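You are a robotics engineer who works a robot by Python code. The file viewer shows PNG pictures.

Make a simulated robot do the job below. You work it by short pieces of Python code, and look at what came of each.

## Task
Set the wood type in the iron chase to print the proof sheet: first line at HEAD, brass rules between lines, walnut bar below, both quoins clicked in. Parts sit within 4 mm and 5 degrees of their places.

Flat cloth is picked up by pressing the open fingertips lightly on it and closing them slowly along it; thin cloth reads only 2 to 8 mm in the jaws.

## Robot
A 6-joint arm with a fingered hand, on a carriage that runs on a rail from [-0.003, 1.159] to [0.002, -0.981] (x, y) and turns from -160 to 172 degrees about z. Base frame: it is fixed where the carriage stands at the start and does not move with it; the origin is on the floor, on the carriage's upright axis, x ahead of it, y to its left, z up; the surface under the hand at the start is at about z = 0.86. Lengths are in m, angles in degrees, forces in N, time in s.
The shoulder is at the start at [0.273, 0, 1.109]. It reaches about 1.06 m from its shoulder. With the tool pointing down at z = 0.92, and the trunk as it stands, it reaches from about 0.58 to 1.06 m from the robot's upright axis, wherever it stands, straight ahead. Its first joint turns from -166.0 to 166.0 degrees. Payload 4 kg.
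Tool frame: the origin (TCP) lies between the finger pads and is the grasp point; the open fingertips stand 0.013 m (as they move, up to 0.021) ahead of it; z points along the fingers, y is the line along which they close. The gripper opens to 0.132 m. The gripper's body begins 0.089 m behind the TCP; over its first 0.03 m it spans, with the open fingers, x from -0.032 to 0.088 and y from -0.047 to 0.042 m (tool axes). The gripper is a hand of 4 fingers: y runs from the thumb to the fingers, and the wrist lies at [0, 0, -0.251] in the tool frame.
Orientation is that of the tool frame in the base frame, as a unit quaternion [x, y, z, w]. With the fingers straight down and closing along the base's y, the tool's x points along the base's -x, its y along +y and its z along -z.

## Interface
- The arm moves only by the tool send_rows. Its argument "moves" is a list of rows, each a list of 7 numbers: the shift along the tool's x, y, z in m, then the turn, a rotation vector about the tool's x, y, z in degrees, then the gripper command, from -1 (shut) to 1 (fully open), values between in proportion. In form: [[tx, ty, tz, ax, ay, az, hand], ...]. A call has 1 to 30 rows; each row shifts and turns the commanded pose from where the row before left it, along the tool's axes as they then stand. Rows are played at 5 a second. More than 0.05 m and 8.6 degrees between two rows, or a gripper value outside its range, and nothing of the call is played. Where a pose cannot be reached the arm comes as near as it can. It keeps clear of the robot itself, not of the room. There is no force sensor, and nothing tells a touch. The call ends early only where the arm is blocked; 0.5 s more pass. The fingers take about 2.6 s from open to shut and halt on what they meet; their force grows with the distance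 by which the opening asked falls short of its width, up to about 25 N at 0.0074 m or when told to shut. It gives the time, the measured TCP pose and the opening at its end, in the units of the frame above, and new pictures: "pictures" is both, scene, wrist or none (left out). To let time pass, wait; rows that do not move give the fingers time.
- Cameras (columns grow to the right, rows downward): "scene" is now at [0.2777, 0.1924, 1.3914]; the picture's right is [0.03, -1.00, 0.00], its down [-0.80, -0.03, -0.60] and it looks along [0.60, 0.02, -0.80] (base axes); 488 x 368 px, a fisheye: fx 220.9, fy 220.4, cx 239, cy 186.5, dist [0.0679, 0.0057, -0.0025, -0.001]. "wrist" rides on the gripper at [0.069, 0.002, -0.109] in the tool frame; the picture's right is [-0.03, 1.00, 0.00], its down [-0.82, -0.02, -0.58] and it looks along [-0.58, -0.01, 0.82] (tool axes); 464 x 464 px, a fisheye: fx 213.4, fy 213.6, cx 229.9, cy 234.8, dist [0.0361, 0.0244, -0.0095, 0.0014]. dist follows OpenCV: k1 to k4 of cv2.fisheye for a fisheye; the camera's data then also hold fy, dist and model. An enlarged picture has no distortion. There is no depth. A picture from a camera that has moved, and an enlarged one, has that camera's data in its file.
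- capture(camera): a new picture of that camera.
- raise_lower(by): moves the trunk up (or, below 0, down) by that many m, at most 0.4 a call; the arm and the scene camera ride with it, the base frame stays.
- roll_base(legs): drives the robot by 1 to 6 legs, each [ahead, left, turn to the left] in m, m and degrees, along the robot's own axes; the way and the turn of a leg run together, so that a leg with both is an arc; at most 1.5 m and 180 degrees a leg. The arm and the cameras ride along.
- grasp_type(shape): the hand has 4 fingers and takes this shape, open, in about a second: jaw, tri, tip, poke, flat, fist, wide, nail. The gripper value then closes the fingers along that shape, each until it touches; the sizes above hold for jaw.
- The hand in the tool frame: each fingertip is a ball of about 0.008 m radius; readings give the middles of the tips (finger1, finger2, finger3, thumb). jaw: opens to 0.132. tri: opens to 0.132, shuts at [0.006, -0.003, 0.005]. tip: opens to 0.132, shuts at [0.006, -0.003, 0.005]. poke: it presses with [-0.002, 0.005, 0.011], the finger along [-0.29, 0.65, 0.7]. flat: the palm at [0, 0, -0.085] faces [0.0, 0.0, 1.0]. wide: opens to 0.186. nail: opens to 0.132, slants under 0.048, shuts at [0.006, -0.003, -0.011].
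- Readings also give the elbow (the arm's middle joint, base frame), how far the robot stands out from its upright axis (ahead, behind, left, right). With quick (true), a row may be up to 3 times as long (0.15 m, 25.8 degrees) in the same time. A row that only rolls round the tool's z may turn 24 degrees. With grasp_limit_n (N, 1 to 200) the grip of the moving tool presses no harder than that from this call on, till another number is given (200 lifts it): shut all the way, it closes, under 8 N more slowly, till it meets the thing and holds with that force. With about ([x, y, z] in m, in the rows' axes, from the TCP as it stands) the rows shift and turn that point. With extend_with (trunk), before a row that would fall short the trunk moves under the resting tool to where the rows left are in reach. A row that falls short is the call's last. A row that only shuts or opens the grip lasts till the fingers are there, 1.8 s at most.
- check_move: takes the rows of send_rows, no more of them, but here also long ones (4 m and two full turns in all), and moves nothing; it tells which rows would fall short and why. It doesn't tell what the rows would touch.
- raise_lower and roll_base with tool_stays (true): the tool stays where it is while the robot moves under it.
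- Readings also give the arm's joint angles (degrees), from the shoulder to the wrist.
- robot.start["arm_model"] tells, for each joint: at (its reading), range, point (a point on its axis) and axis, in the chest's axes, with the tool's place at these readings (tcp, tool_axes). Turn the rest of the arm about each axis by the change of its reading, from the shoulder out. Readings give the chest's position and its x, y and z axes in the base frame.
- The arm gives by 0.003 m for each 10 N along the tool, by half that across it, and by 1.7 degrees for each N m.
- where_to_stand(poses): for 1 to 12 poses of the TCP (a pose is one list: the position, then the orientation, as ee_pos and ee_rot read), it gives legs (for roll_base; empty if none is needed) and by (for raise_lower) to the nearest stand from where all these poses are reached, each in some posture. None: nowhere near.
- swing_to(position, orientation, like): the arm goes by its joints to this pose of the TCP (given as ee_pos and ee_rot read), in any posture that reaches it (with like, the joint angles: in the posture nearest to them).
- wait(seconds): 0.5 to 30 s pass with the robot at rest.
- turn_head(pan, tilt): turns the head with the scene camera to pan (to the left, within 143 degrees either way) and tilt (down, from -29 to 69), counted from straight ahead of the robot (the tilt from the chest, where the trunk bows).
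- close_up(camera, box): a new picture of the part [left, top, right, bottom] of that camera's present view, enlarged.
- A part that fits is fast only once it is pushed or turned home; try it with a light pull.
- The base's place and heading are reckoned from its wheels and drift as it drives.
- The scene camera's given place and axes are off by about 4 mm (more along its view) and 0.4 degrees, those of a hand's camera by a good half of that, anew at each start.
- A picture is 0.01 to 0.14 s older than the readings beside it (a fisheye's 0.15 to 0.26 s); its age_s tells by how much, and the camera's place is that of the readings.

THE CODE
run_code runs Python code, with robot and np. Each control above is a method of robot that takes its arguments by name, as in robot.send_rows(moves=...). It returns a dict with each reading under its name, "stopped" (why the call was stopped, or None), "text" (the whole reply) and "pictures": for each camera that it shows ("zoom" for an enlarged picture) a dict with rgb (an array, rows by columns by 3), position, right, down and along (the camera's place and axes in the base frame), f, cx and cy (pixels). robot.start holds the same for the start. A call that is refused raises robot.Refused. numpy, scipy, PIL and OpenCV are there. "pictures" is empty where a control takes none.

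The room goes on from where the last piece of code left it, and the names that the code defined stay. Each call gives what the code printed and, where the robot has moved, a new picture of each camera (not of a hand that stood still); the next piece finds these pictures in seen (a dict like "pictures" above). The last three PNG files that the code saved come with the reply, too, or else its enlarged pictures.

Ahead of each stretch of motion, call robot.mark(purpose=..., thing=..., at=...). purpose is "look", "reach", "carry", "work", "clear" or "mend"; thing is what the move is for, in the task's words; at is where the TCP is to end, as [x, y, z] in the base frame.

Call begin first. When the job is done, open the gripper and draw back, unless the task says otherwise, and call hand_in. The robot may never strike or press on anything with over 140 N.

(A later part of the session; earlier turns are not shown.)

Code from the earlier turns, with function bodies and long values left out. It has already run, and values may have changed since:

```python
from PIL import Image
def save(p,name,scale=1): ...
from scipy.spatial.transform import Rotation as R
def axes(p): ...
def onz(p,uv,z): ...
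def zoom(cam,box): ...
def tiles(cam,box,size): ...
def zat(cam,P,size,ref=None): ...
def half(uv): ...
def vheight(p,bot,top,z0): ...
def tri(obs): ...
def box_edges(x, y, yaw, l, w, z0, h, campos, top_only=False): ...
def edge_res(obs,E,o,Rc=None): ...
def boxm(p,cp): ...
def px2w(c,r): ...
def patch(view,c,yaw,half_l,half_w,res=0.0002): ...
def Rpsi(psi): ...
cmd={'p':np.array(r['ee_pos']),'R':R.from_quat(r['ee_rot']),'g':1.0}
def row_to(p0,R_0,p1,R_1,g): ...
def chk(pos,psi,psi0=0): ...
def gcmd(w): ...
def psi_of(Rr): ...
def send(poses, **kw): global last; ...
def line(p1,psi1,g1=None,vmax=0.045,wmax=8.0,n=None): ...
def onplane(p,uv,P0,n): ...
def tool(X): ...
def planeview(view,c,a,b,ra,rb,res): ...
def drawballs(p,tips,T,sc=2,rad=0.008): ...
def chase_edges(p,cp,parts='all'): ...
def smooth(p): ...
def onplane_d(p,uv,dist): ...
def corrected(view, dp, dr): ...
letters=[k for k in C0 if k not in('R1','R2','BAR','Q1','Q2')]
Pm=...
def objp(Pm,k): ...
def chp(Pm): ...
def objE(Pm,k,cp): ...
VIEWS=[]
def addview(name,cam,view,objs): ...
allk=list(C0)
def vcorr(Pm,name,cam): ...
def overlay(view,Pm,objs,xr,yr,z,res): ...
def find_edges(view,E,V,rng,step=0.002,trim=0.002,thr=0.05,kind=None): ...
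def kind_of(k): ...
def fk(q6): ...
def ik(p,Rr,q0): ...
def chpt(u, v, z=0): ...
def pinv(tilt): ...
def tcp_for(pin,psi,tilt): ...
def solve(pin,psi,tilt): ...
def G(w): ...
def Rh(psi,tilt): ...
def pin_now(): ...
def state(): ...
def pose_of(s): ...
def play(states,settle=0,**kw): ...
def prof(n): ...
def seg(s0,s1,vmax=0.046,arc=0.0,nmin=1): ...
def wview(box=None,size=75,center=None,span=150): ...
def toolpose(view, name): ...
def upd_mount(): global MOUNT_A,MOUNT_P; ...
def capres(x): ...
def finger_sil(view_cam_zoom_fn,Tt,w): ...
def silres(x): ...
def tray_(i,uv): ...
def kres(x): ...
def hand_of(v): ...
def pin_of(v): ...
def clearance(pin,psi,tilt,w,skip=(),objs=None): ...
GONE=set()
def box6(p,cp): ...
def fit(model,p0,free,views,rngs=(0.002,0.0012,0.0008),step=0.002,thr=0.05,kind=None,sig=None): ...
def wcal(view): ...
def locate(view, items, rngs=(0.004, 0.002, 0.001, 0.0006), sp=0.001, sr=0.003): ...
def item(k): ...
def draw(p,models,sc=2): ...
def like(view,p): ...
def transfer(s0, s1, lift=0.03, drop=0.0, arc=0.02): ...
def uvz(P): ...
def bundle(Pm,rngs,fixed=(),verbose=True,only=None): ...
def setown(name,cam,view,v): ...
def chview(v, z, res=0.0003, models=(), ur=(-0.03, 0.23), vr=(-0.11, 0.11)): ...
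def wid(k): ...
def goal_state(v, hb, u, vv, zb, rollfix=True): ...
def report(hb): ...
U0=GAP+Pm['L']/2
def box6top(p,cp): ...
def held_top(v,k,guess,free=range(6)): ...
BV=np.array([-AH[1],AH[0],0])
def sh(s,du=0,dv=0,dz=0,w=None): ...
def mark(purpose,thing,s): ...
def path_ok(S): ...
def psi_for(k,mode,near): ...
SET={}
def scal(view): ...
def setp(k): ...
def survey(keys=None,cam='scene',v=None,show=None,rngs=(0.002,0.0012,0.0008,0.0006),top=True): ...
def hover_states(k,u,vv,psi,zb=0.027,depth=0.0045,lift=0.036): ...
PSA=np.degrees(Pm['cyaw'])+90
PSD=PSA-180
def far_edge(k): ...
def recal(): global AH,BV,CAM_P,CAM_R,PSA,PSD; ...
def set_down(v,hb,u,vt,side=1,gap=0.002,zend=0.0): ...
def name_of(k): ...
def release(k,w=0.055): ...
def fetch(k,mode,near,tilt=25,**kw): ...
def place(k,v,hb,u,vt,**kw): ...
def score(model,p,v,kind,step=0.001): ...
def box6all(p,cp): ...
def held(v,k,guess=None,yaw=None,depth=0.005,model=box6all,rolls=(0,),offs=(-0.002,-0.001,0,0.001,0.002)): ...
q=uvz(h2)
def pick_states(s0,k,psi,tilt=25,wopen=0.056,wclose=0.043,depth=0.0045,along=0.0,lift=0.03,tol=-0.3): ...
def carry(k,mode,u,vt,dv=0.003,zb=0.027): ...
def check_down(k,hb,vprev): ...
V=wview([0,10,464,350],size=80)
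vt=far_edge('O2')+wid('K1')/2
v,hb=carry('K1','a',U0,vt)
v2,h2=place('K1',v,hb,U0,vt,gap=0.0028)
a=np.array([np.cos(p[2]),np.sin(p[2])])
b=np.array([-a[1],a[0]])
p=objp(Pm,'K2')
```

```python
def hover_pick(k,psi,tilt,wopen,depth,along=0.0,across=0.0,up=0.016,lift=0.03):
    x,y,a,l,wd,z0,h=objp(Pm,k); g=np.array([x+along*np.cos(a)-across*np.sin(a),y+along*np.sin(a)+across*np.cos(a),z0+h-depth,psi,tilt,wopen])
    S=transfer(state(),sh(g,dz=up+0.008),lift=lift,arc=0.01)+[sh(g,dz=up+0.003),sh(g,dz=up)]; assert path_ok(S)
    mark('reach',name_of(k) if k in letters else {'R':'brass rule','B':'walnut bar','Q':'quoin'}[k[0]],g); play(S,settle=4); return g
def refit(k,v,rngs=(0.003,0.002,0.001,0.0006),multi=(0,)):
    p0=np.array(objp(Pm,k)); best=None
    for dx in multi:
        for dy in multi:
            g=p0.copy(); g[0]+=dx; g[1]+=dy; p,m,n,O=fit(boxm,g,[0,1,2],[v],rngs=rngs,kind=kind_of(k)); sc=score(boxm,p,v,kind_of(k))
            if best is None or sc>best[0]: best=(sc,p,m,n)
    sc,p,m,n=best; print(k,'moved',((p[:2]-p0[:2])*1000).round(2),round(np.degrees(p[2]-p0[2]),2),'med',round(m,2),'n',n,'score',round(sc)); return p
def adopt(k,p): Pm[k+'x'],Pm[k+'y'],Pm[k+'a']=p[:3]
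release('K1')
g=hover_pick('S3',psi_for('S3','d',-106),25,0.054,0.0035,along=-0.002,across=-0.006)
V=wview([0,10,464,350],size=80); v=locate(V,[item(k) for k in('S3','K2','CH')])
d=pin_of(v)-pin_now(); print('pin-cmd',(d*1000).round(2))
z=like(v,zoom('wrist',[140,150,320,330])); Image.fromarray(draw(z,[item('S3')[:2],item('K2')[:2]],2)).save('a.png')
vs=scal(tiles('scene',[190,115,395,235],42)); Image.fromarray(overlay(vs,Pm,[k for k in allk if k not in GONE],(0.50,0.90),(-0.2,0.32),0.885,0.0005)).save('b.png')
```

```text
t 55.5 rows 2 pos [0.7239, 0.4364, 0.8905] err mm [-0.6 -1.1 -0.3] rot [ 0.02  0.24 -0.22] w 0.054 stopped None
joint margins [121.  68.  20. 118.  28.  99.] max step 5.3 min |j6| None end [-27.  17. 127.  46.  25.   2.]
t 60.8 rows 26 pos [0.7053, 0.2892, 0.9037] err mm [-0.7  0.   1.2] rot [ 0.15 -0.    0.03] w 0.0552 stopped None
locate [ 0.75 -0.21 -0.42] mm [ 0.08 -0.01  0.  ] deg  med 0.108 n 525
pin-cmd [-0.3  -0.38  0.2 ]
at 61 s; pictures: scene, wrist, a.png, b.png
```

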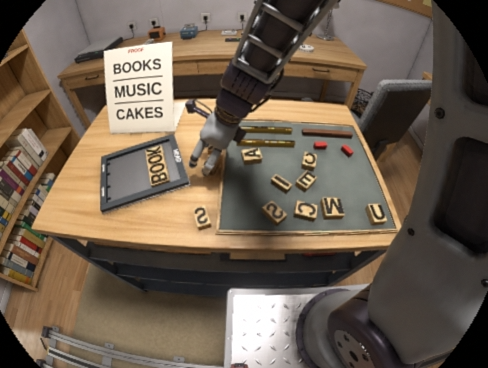

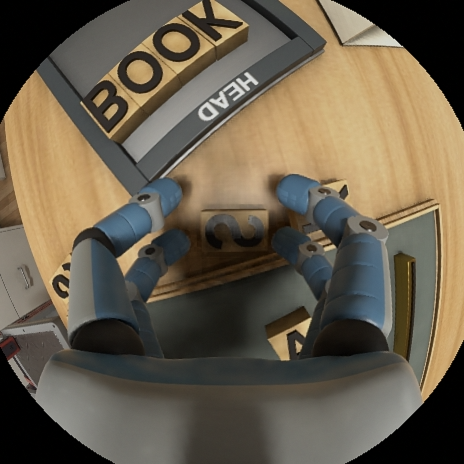

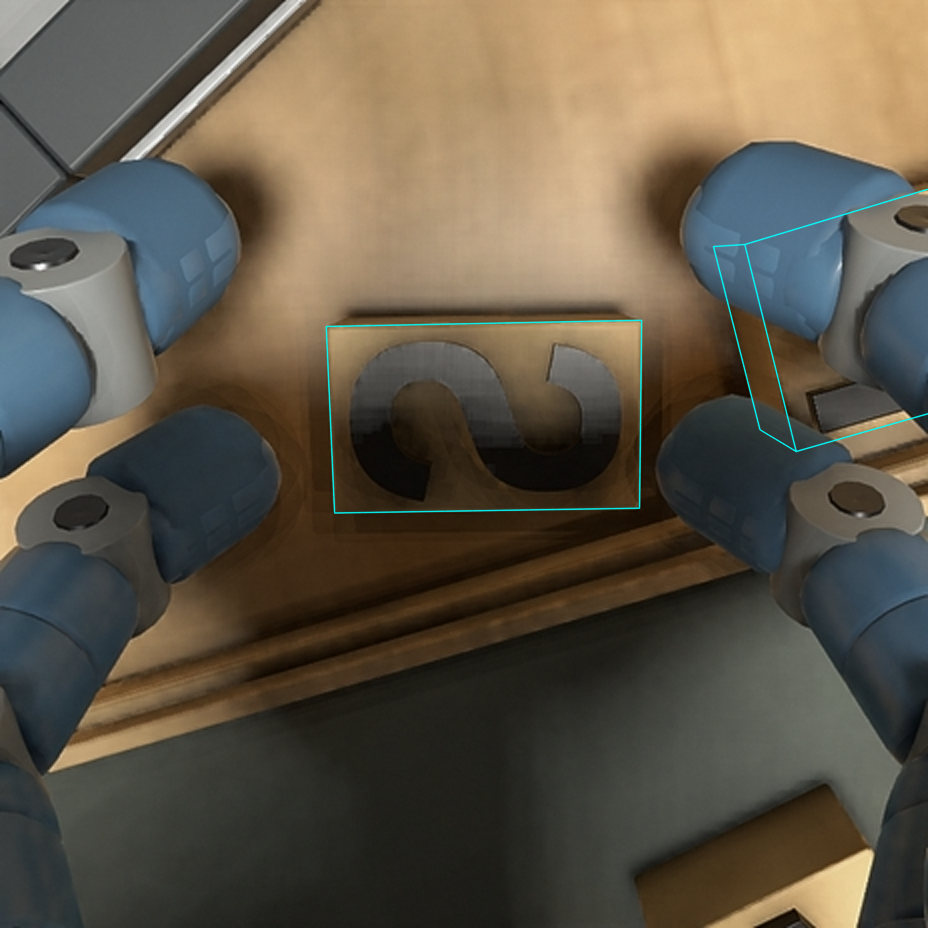

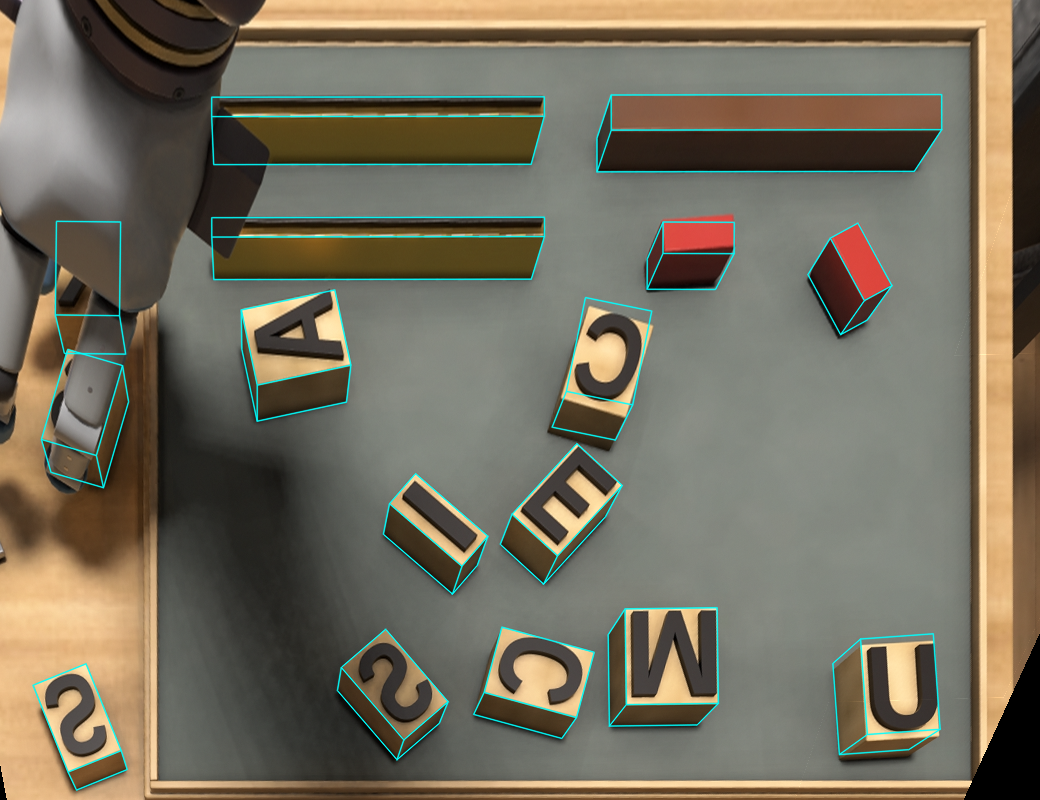

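```python
for k in('U','C1','Q1'):
    p=refit(k,vs,multi=(-0.004,0,0.003)); adopt(k,p)
Image.fromarray(overlay(vs,Pm,[k for k in allk if k not in GONE],(0.50,0.90),(-0.2,0.25),0.885,0.0006)).save('c.png')
VIEWS_OLD=VIEWS
def go_grip(g,d,wclose=0.043,up=0.016):
    g=g.copy(); g[:3]-=d; c=g.copy(); c[5]=wclose
    r=play([sh(g,dz=up*0.6),sh(g,dz=up*0.2),g,g,c,c]); ft=np.array(r['fingertips']); print('active pair',round((ft[1,1]-ft[2,1]-0.016)*1000,1),'idle',round((ft[0,1]-ft[3,1]-0.016)*1000,1))
go_grip(g,d)
def carry(k,mode,u,vt,dv=0.003,zb=0.027,across=0.0,depth=0.005):
    S,g=hover_states(k,u,vt+dv+across,PSA if mode=='a' else PSD,zb=zb,depth=depth); assert path_ok(S)
    mark('carry',name_of(k),sh(g,dz=-zb)); r=play(S,settle=4); GONE.add(k)
    V=wview([20,40,464,360],size=80); v=locate(V,[item('CH')],rngs=(0.004,0.002,0.001,0.0006),sp=0.0015)
    l,w,z0,h=objp(Pm,k)[3:]
    hb=held(v,k,guess=[*(pin_of(v)+[0,0,depth]-BV*across),Pm['cyaw'],0,0,l,w,h]); report(hb); print('pin-cmd',((uvz(pin_of(v))-uvz(pin_now()))*1000).round(2))
    z=like(v,zoom('wrist',[140,150,320,330])); Image.fromarray(draw(z,[(box6all,hb)],1.5)).save('b.png')
    return v,hb
vt=far_edge('K1')+wid('S3')/2
v,hb=carry('S3','d',U0,vt,dv=0.002,across=-0.006,depth=0.0037)
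survey(['O2','K1'],v=v); print('wall',Pm['cW']*500)
```

```text
U moved [-3.25  0.23] -0.65 med 0.04 n 116 score 174
C1 moved [-5.25  0.94] -5.45 med 0.05 n 92 score 151
Q1 moved [2.47 0.03] 4.13 med 0.08 n 70 score 87
t 63.1 rows 6 pos [0.7045, 0.2896, 0.8877] err mm [-1.8  0.   1.4] rot [ 0.15 -0.    0.03] w 0.0438 stopped None
active pair 45.2 idle 41.8
joint margins [116.  87.  20. 116.  86.  40.] max step 22.4 min |j6| None end [-48.  31. 100. -22.  28. 132.]
t 66.6 rows 17 pos [0.7764, 0.4611, 0.9208] err mm [-0.5 -0.6  0.1] rot [ 0.25  0.27 -0.19] w 0.0434 stopped None
locate [ 0.46 -0.61 -0.1 ] mm [-0.04 -0.    0.18] deg  med 0.137 n 255
held S3 top-pin (along, across, up) mm [-0.34  5.9   3.21] yaw-hand -0.9 roll,pitch [-2.67  0.07] med 0.022 score 187 [29 16 29 16 29  0  0  0 10 10]
bottom u,v,z [50.89 66.64 26.74] sides 51.98 81.3 yaw -0.92 roll -2.67
pin-cmd [-0.2  -1.51  0.21]
O2  u 51.1 (27.2..75.0) v 1.28 (-16.44..19.01) yaw 0.12 med 0.06 [29 20 29 20]
K1  u 50.4 (26.5..74.4) v 36.31 (19.89..52.73) yaw -0.84 med 0.10 [ 4 17 29 15]
wall 84.04916611590312
at 67 s; pictures: scene, wrist, c.png, b.png
```

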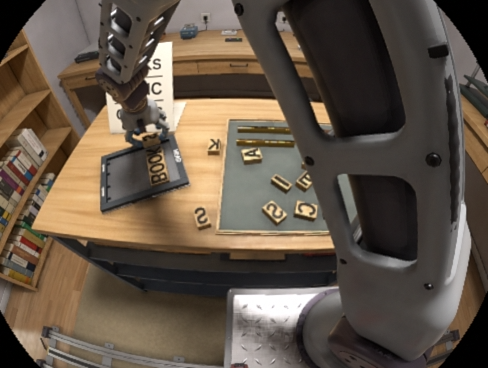

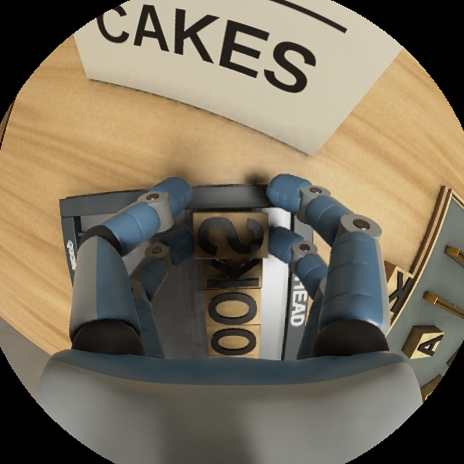

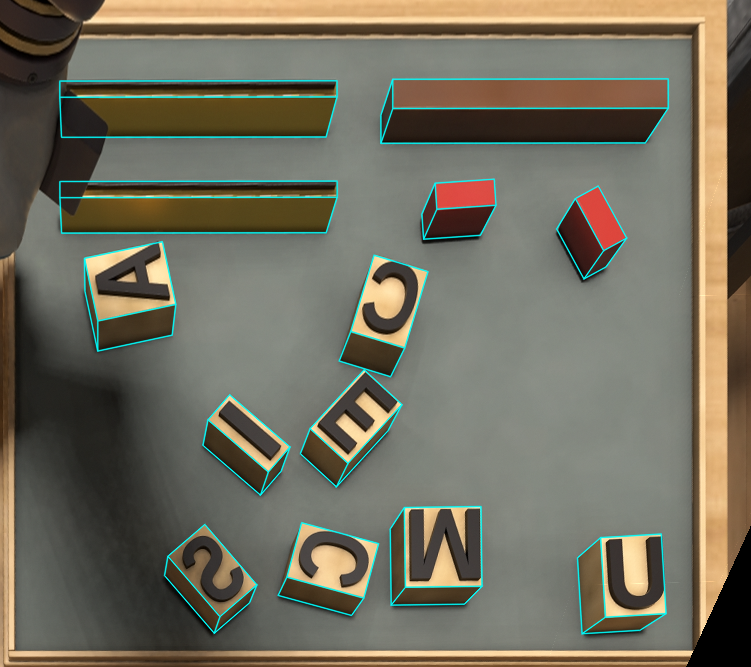

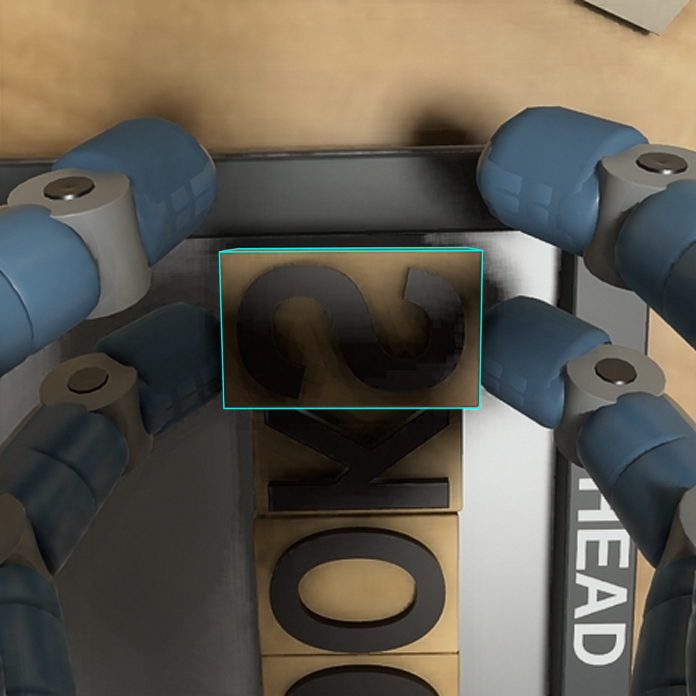

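```python
vc=0.0686
play([goal_state(v,hb,U0,vc,z) for z in(0.024,0.019,0.0155,0.014)],settle=4)
v2,h2=check_down('S3',hb,v); survey(['O2','K1'],v=v2)
z=like(v2,zoom('wrist',[170,180,290,300])); Image.fromarray(draw(z,[(box6all,h2),item('CH')[:2]],1.8)).save('a.png')
```

```text
t 68.3 rows 8 pos [0.7762, 0.4634, 0.9077] err mm [-1.2  1.4 -0.7] rot [ 0.1   0.21 -0.28] w 0.0433 stopped None
locate [-0.05  0.88 -2.61] mm [-0.04 -0.12  0.06] deg  med 0.057 n 232
carried: bottom u,v,z [54.4  69.35 12.07] sides 54.69 84.01 yaw -0.2 roll 0.22
held S3 top-pin (along, across, up) mm [-0.56  5.94  3.72] yaw-hand -1.25 roll,pitch [-0.35  0.07] med 0.05 score 150 [29 16 28 16 29  0  0  0 10  9]
seen:    bottom u,v,z [54.62 69.37 12.29] sides 54.71 84.03 yaw -0.54 roll -0.35
pin-cmd [ 3.44 -0.82 -1.74]
O2  u 50.6 (26.7..74.6) v 1.63 (-16.09..19.35) yaw 7.24 med 0.12 [25 10 17  0]
K1  u 49.9 (26.0..73.9) v 36.85 (20.43..53.27) yaw 0.27 med 0.04 [11 11 27  0]
at 68 s; pictures: scene, wrist, a.png
```

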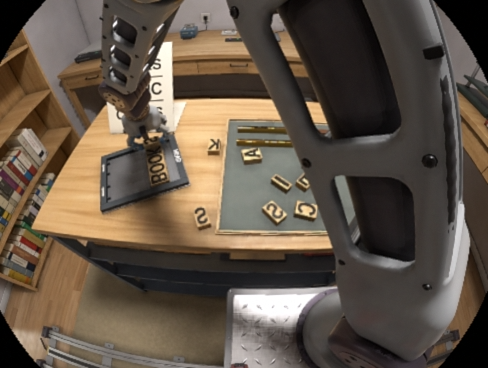

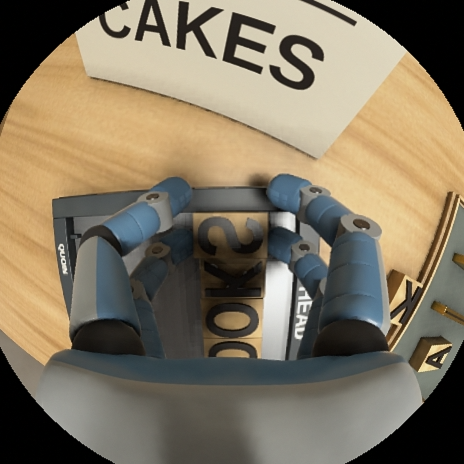

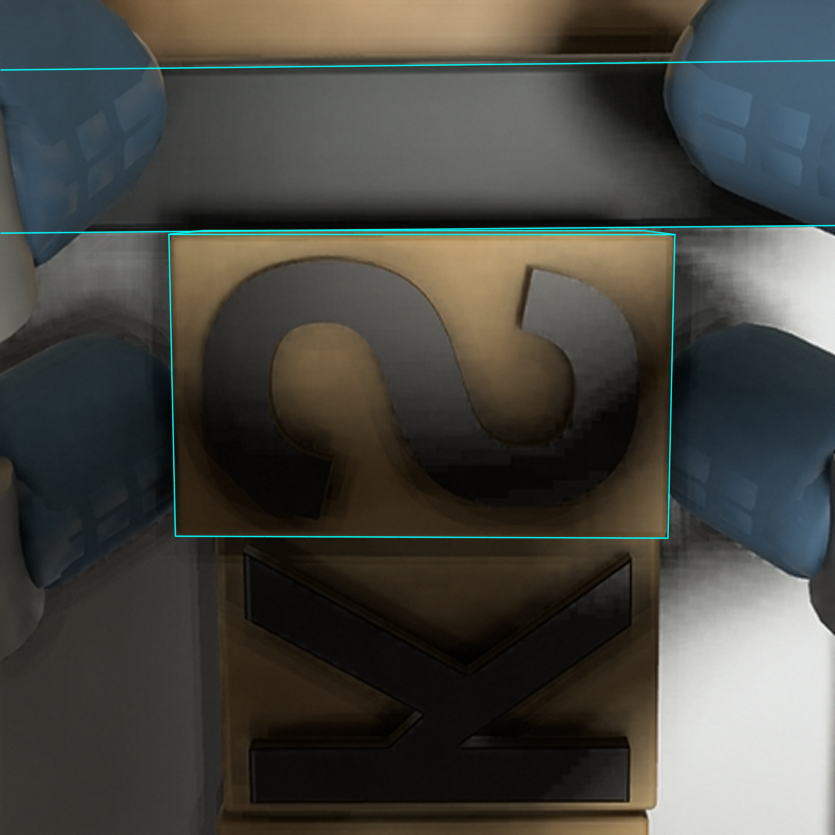

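```python
SET['O2']=(0.0513,0.0016,0); SET['K1']=(0.0504,0.0358,0)
s=state(); s[3]+=0.45; s=sh(s,du=-0.001,dv=-0.0012)
r=play([s,sh(s,dz=-0.002),sh(s,dz=-0.007),sh(s,dz=-0.011),sh(s,dz=-0.013)],settle=4)
def setitem(k): return (box6top,setp(k),kind_of(k),0.002)
V=wview([20,40,464,360],size=80); v2=locate(V,[item('CH'),item('K2'),item('A'),setitem('O2'),setitem('K1')],rngs=(0.002,0.001,0.0006),sp=0.0007)
l,w,z0,h=objp(Pm,'S3')[3:]
h2=held(v2,'S3',guess=[*(pin_of(v2)+[0,0,0.0036]+BV*0.006),Pm['cyaw'],0,0,l,w,h],model=box6top,offs=(-0.001,0,0.001)); report(h2); print('pin-cmd',((uvz(pin_of(v2))-uvz(pin_now()))*1000).round(2))
z=like(v2,zoom('wrist',[170,180,290,300])); Image.fromarray(draw(z,[(box6top,h2),item('CH')[:2]],1.8)).save('a.png')
save(zoom('scene',[130,125,185,180]),'b.png',2)
```

```text
t 70.2 rows 9 pos [0.7755, 0.4619, 0.8976] err mm [-1.2  1.2  2.2] rot [ 0.13  0.08 -0.25] w 0.0439 stopped None
locate [ 0.43 -0.23  0.5 ] mm [-0.06 -0.    0.08] deg  med 0.107 n 610
held S3 top-pin (along, across, up) mm [-0.16  5.67  4.17] yaw-hand -0.67 roll,pitch [-2.12 -0.  ] med 0.039 score 110 [29 16 29 16]
bottom u,v,z [50.28 66.81  2.66] sides 52.15 81.47 yaw 0.63 roll -2.12
pin-cmd [ 0.41 -1.29  1.17]
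at 70 s; pictures: scene, wrist, a.png, b.png
```

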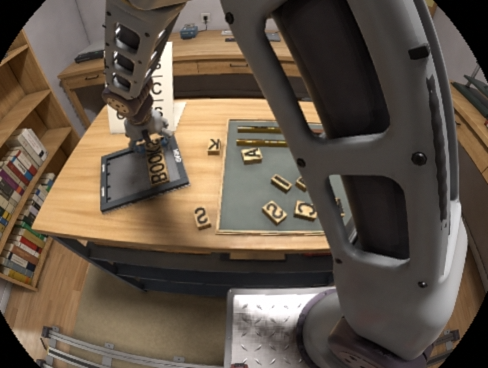

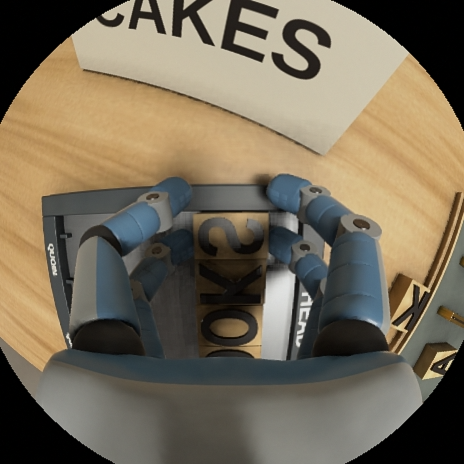

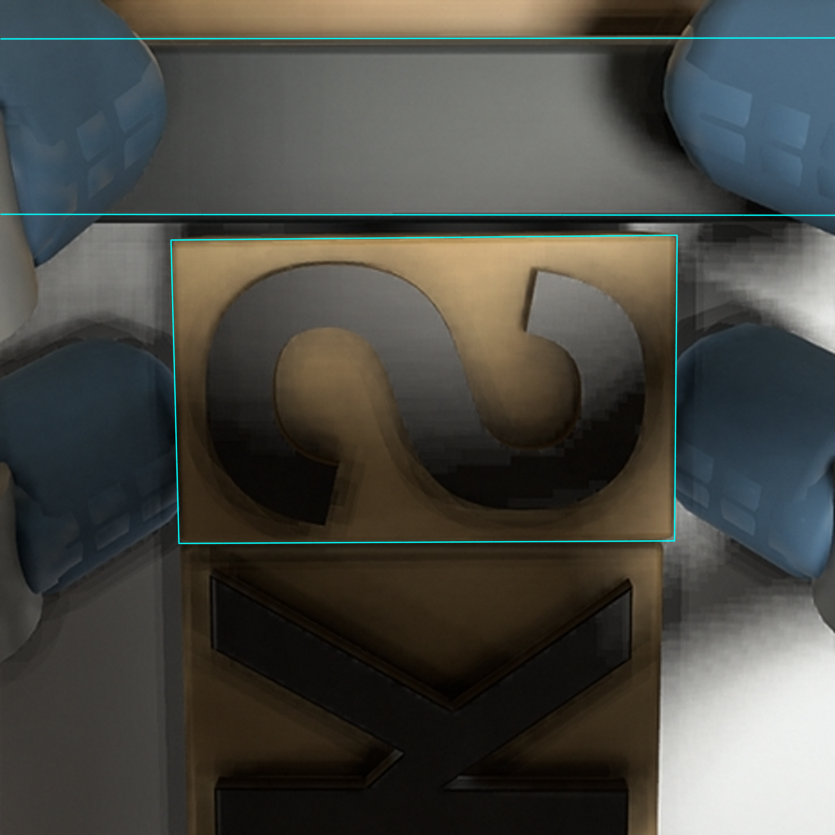

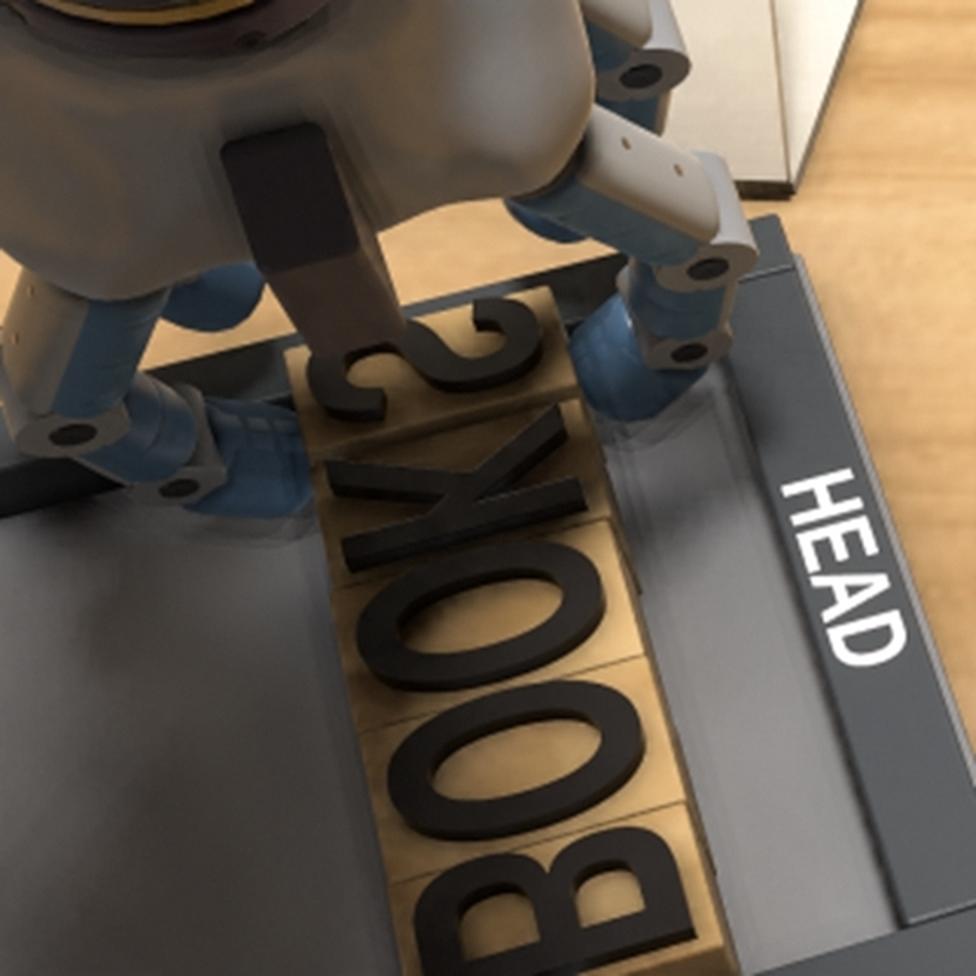

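```python
s=sh(state(),dv=0.0004,dz=-0.0025); play([s,s]); SET['S3']=(0.0503,0.0675,0)
release('S3')
x,y,a,l,wd,z0,h=objp(Pm,'R1'); psi=np.degrees(a)-90
g=np.array([x,y,z0+h+0.03,psi,25,0.132])
S=transfer(state(),g,lift=0.032,arc=0.015)
assert path_ok(S); mark('reach','brass rule',sh(g,dz=-0.034)); play(S)
r=robot.grasp_type(shape='wide'); last=r; print(r['text'])
cmd.update(wmax=0.186,w=0.186,g=1.0)
survey(show='a.png')
save(zoom('scene',[205,70,325,170]),'b.png',2)
```

```text
t 70.8 rows 2 pos [0.7758, 0.4609, 0.8932] err mm [-1.2  0.   0.3] rot [ 0.15 -0.03 -0.25] w 0.0435 stopped None
t 72.1 rows 2 pos [0.7758, 0.4609, 0.893] err mm [-1.2  0.   0.1] rot [ 0.13  0.08 -0.25] w 0.0541 stopped None
joint margins [116.  85.  37. 127.  38.  34.] max step 24.5 min |j6| None end [-13.  33.  94.   6.  77. -80.]
t 77.0 rows 22 pos [0.7712, 0.1308, 0.9282] err mm [ 0.7 -0.6 -0.7] rot [ 0.25  0.18 -0.02] w 0.1312 stopped None
time_s: 77.9
ee_pos: [0.7712, 0.1312, 0.9283]
ee_rot: [0.0, 0.976, 0.001, -0.218]
grip_width: 0.1841
shape: wide
fingertips: [[0.0183, 0.1024, -0.0121], [-0.0182, 0.101, -0.0117], [-0.0179, -0.1021, -0.0126], [0.0184, -0.0998, -0.0134]]
joint angles: [-12.8, 33.1, 0.0, 94.4, 5.7, 77.2, -79.7]
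elbow: [0.5644, 0.0596, 1.3539]
trunk travel left (down, up): [-0.335, 0.293]
robot x, y, heading: [0.0005, -0.0021, -0.1]
stands out: [0.935, 0.3, 1.39, 1.211]
chest position: [0.3042, -0.0002, 1.0198]
chest axes: [[1.0, 0.0, 0.0], [0.0, 1.0, 0.0], [0.0, 0.0, 1.0]]
head pan, tilt: [1.8, 53.1]
B   u 51.3 (27.4..75.2) v -67.96 (-84.17..-51.74) yaw 0.17 med 0.03 [21 18 29 18]
O1  u 51.0 (27.1..74.9) v -34.28 (-52.00..-16.55) yaw 0.06 med 0.04 [15 20 22 20]
O2  u 51.3 (27.4..75.2) v 1.14 (-16.58..18.86) yaw 0.08 med 0.05 [17 20 21 20]
K1  u 50.5 (26.6..74.4) v 35.66 (19.24..52.08) yaw 0.48 med 0.06 [29 19 21 19]
S3  u 50.4 (26.4..74.3) v 67.94 (53.28..82.60) yaw 0.19 med 0.05 [15 16 29 16]
at 78 s; pictures: scene, wrist, a.png, b.png
```

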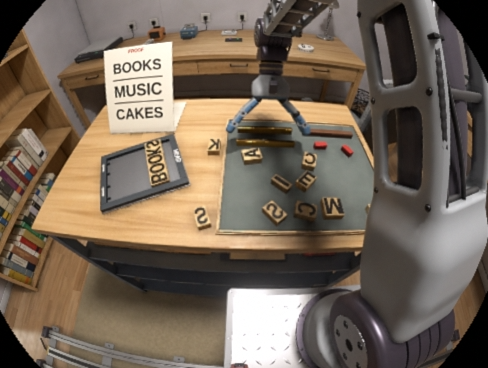

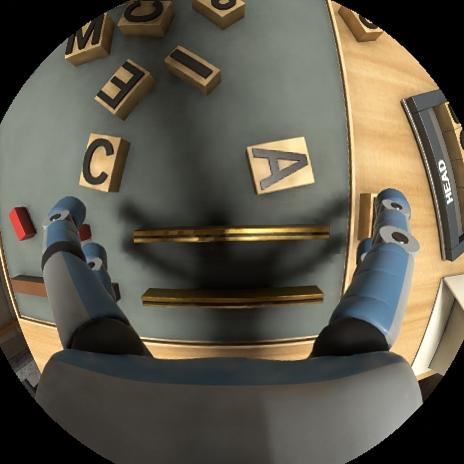

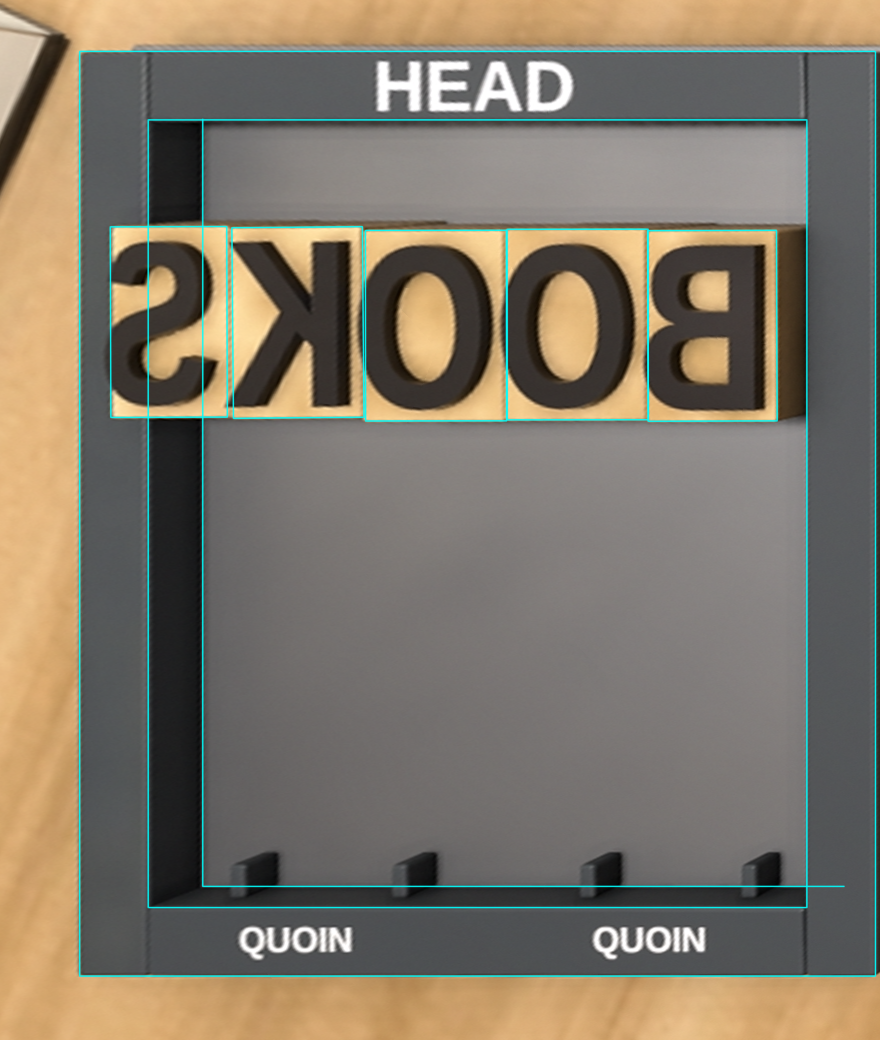

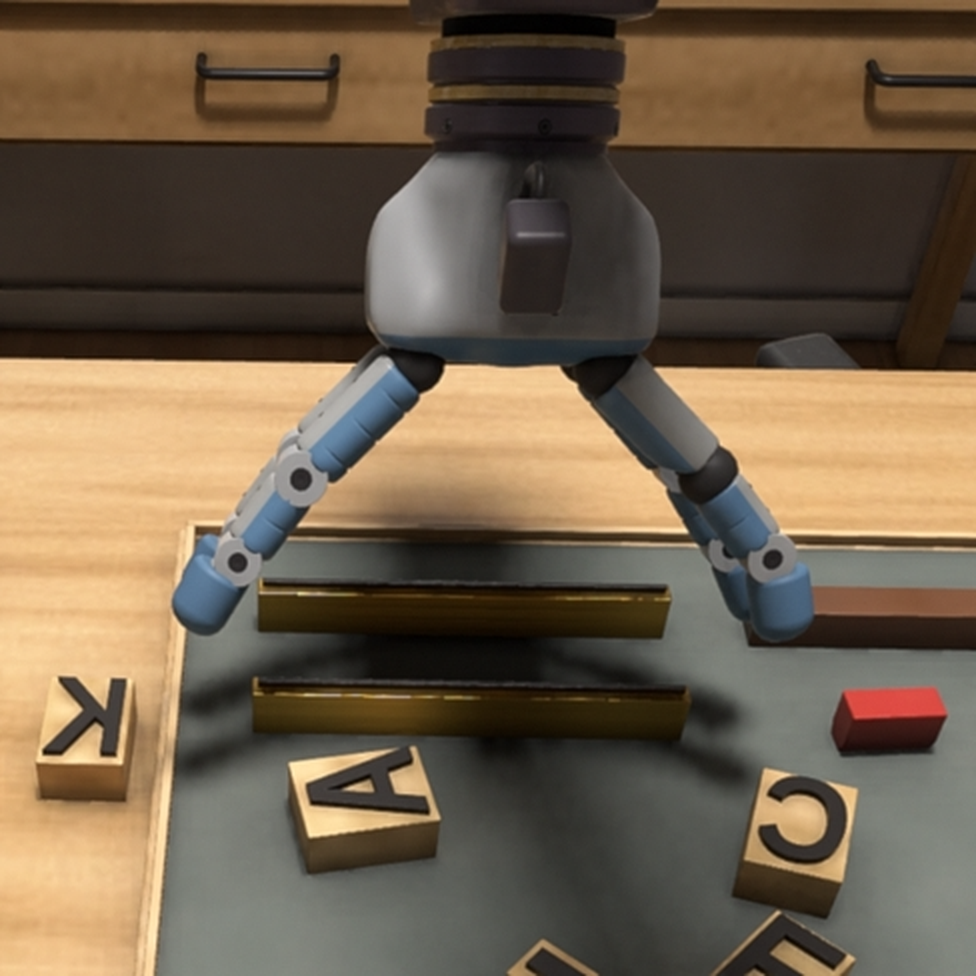

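```python
PIN=np.array([-0.018,0,-0.007])
x,y,a,l,wd,z0,h=objp(Pm,'R1'); g=np.array([x,y,z0+h-0.003,psi,25,0.175])
r=play(seg(state(),sh(g,dz=0.022),nmin=2)+[sh(g,dz=0.017),sh(g,dz=0.015)],settle=4); print(r['fingertips'])
V=wview([0,10,464,350],size=80); v=locate(V,[item(k) for k in('A','C1','E','I','M','R2','CH')])
d=pin_of(v)-pin_now(); print('pin-cmd',(d*1000).round(2)); p=refit('R1',v)
zs=scal([zoom('scene',[205,100,325,170])]); 
Tt=hand_of(v)
im=planeview(zs,Tt[0]+Tt[1].apply([0.018,0,0]),Tt[1].apply([0,0,1]),Tt[1].apply([0,-1,0]),(-0.09,0.03),(-0.125,0.125),0.0002)
Image.fromarray(im).save('a.png')
zw=like(v,zoom('wrist',[330,170,450,290])); Image.fromarray(drawballs(zw,r['fingertips'],Tt,2)).save('b.png')
```

```text
t 79.7 rows 8 pos [0.7649, 0.1311, 0.9007] err mm [-0.5 -0.3  0.7] rot [ 0.22  0.18 -0.14] w 0.1752 stopped None
[[0.0178, 0.096, -0.0077], [-0.0182, 0.0966, -0.0088], [-0.0175, -0.0958, -0.0092], [0.0179, -0.0958, -0.0096]]
locate [ 0.5  -0.63 -0.91] mm [0.01 0.02 0.04] deg  med 0.096 n 842
pin-cmd [-0.67  1.03  0.8 ]
R1 moved [-0.13 -0.31] -0.0 med 0.09 n 257 score 290
at 80 s; pictures: scene, wrist, a.png, b.png
```

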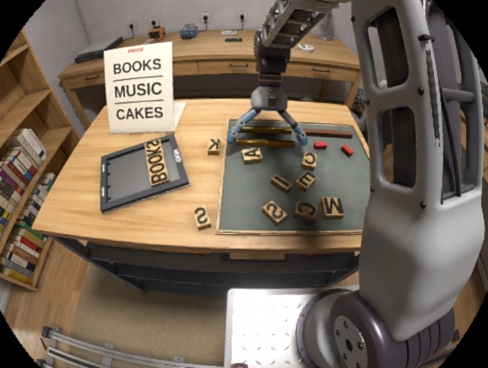

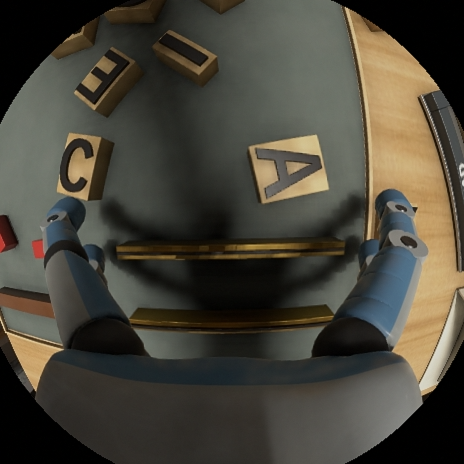

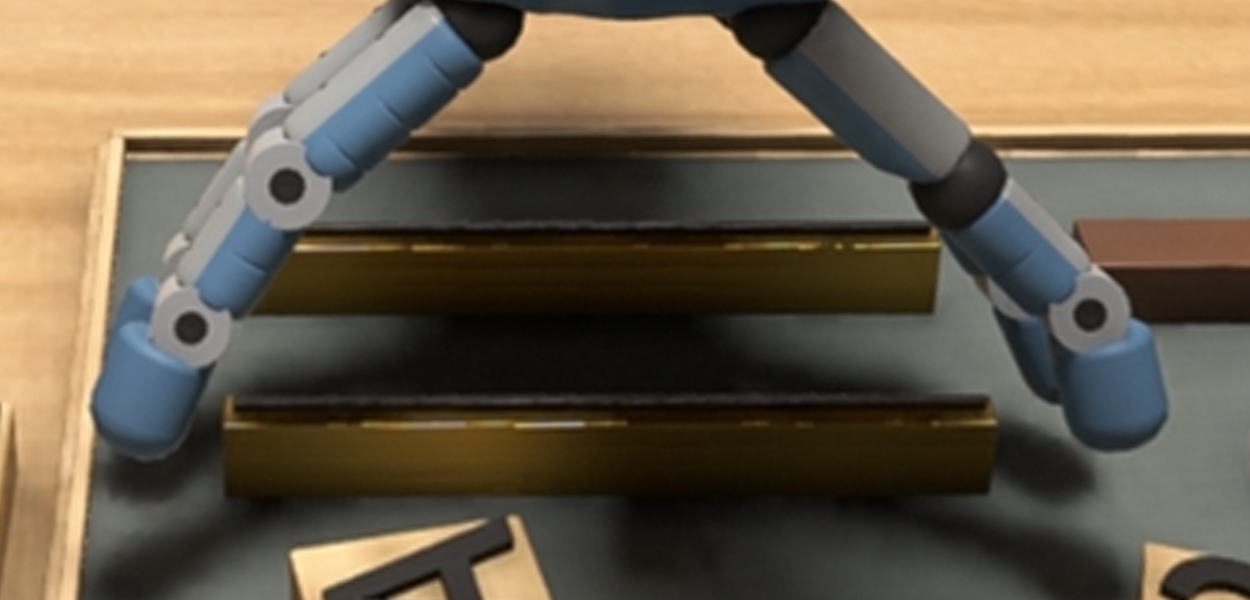

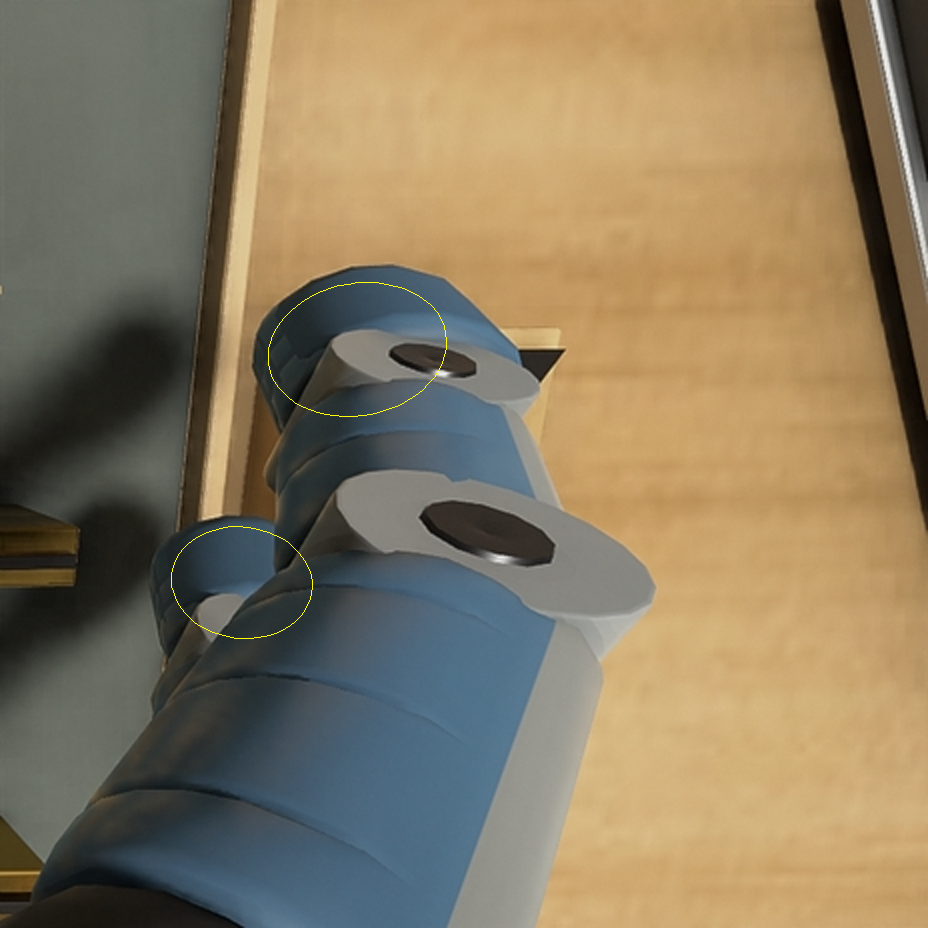

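```python
PIN=np.array([-0.018,0,-0.0052]); d=pin_of(v)-pin_now()
g=np.array([p[0],p[1],z0+h-0.0035,psi,25,0.175]); go_grip(g,d,wclose=0.159,up=0.013)
r=play([state()],settle=1); print(r['fingertips'])
V=wview([0,10,464,350],size=80); v=locate(V,[item(k) for k in('A','C1','E','I','R2')])
print('pin',pin_of(v),'rule top',z0+h); p=refit('R1',v)
save(zoom('scene',[220,115,260,155]),'a.png',1.5); save(zoom('scene',[280,115,320,155]),'b.png',1.5)
z=like(v,zoom('wrist',[70,170,400,330])); Image.fromarray(draw(z,[(boxm,p)],3)).crop((0,400,1392,1000)).save('c.png')
```

```text
t 82.3 rows 6 pos [0.7667, 0.1309, 0.8863] err mm [-0.1  0.8  1. ] rot [ 0.11  0.07 -0.11] w 0.1634 stopped None
active pair 168.5 idle 159.2
t 83.2 rows 2 pos [0.7666, 0.1308, 0.8863] err mm [-0.2  0.7  1. ] rot [ 0.22  0.07 -0.14] w 0.1602 stopped None
[[0.0182, 0.0869, -0.0027], [-0.018, 0.0906, -0.0049], [-0.0182, -0.0912, -0.0046], [0.0182, -0.0883, -0.0024]]
locate [ 0.13 -0.9   0.21] mm [-0.06 -0.04  0.1 ] deg  med 0.086 n 522
pin [0.78524703 0.13162951 0.88415953] rule top 0.886720866681743
R1 moved [-0.16 -0.12] -0.0 med 0.09 n 256 score 287
at 83 s; pictures: scene, wrist, a.png, b.png, c.png
```

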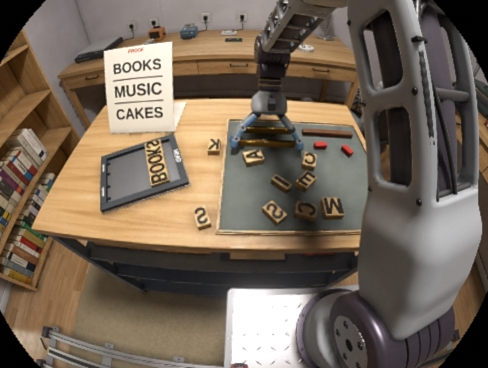

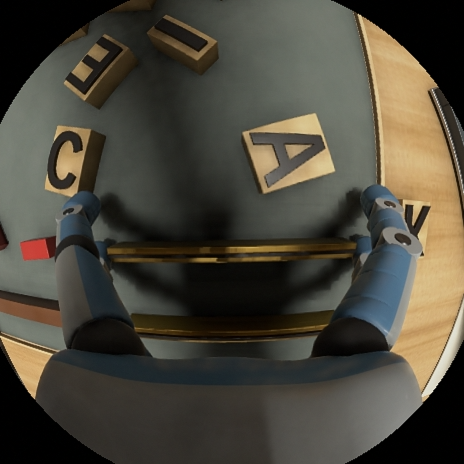

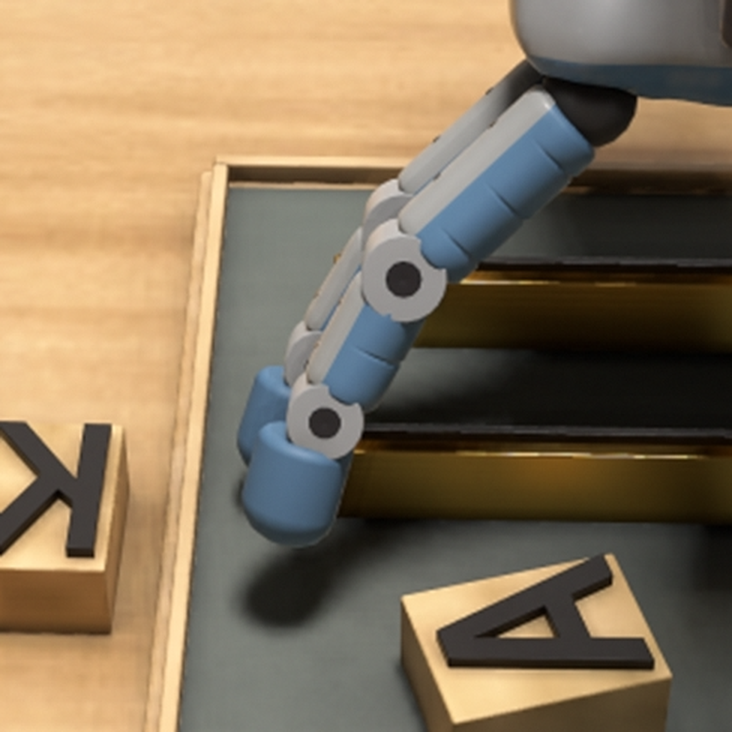

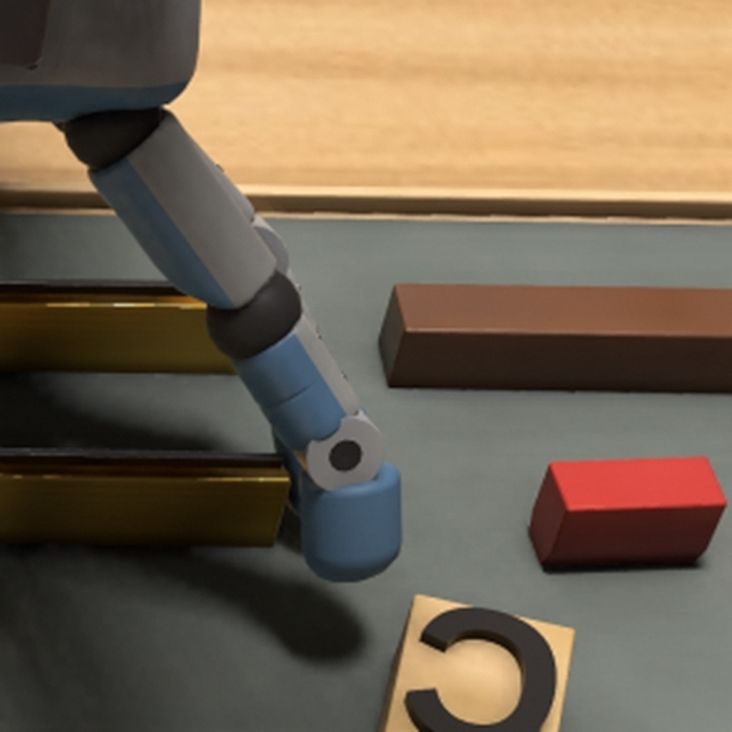

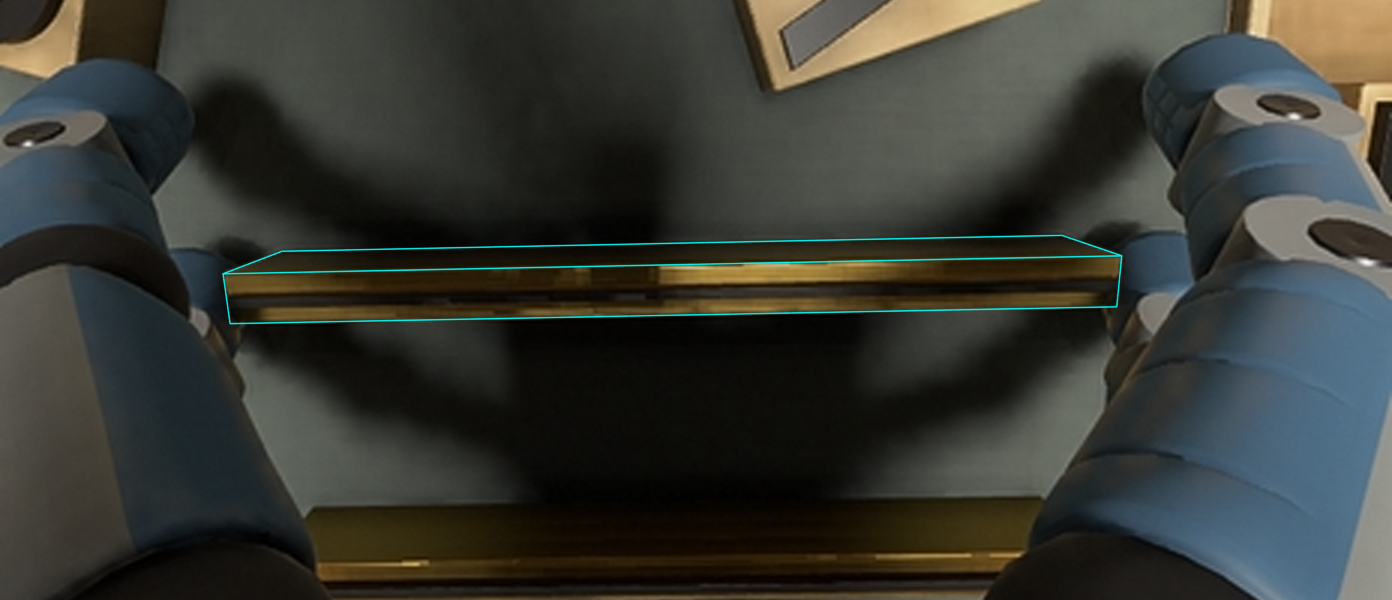

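```python
PSR=PSA-90
UR=0.0752+0.004+0.005
gR=np.array([*chpt(UR,0,0.0217),PSR,25,0.159]); mark('carry','brass rule',gR)
s=state(); r=play([sh(s,dz=0.003),sh(s,dz=0.008),sh(s,dz=0.013)],settle=3); print(r['fingertips'])
V=wview([0,10,464,350],size=80); v=locate(V,[item(k) for k in('A','C1','E','I','R2')])
hb=held(v,'R1',yaw=Pm['R1a'],depth=0.003,offs=(-0.001,0,0.001)); print('lifted by',hb[2]-(z0+h))
z=like(v,zoom('wrist',[70,170,400,330])); Image.fromarray(draw(z,[(box6all,hb)],3)).crop((0,400,1392,1000)).save('c.png')
save(zoom('scene',[220,105,320,165]),'a.png',2)
```

```text
t 84.9 rows 6 pos [0.7656, 0.1307, 0.8995] err mm [-1.2  0.6  1.2] rot [-0.    0.18 -0.09] w 0.1586 stopped None
[[0.0182, 0.0869, -0.0027], [-0.0184, 0.0852, -0.0014], [-0.0183, -0.087, -0.003], [0.0182, -0.0883, -0.0024]]
locate [-0.13 -0.65 -0.01] mm [ 0.04 -0.02  0.09] deg  med 0.078 n 546
held R1 top-pin (along, across, up) mm [ 0.64 -1.22  4.31] yaw-hand 0.27 roll,pitch [ 4.25 -0.48] med 0.027 score 264 [ 94   1   0   0 105   0   0   0   0   2]
lifted by 0.015211872013627614
at 85 s; pictures: scene, wrist, c.png, a.png
```

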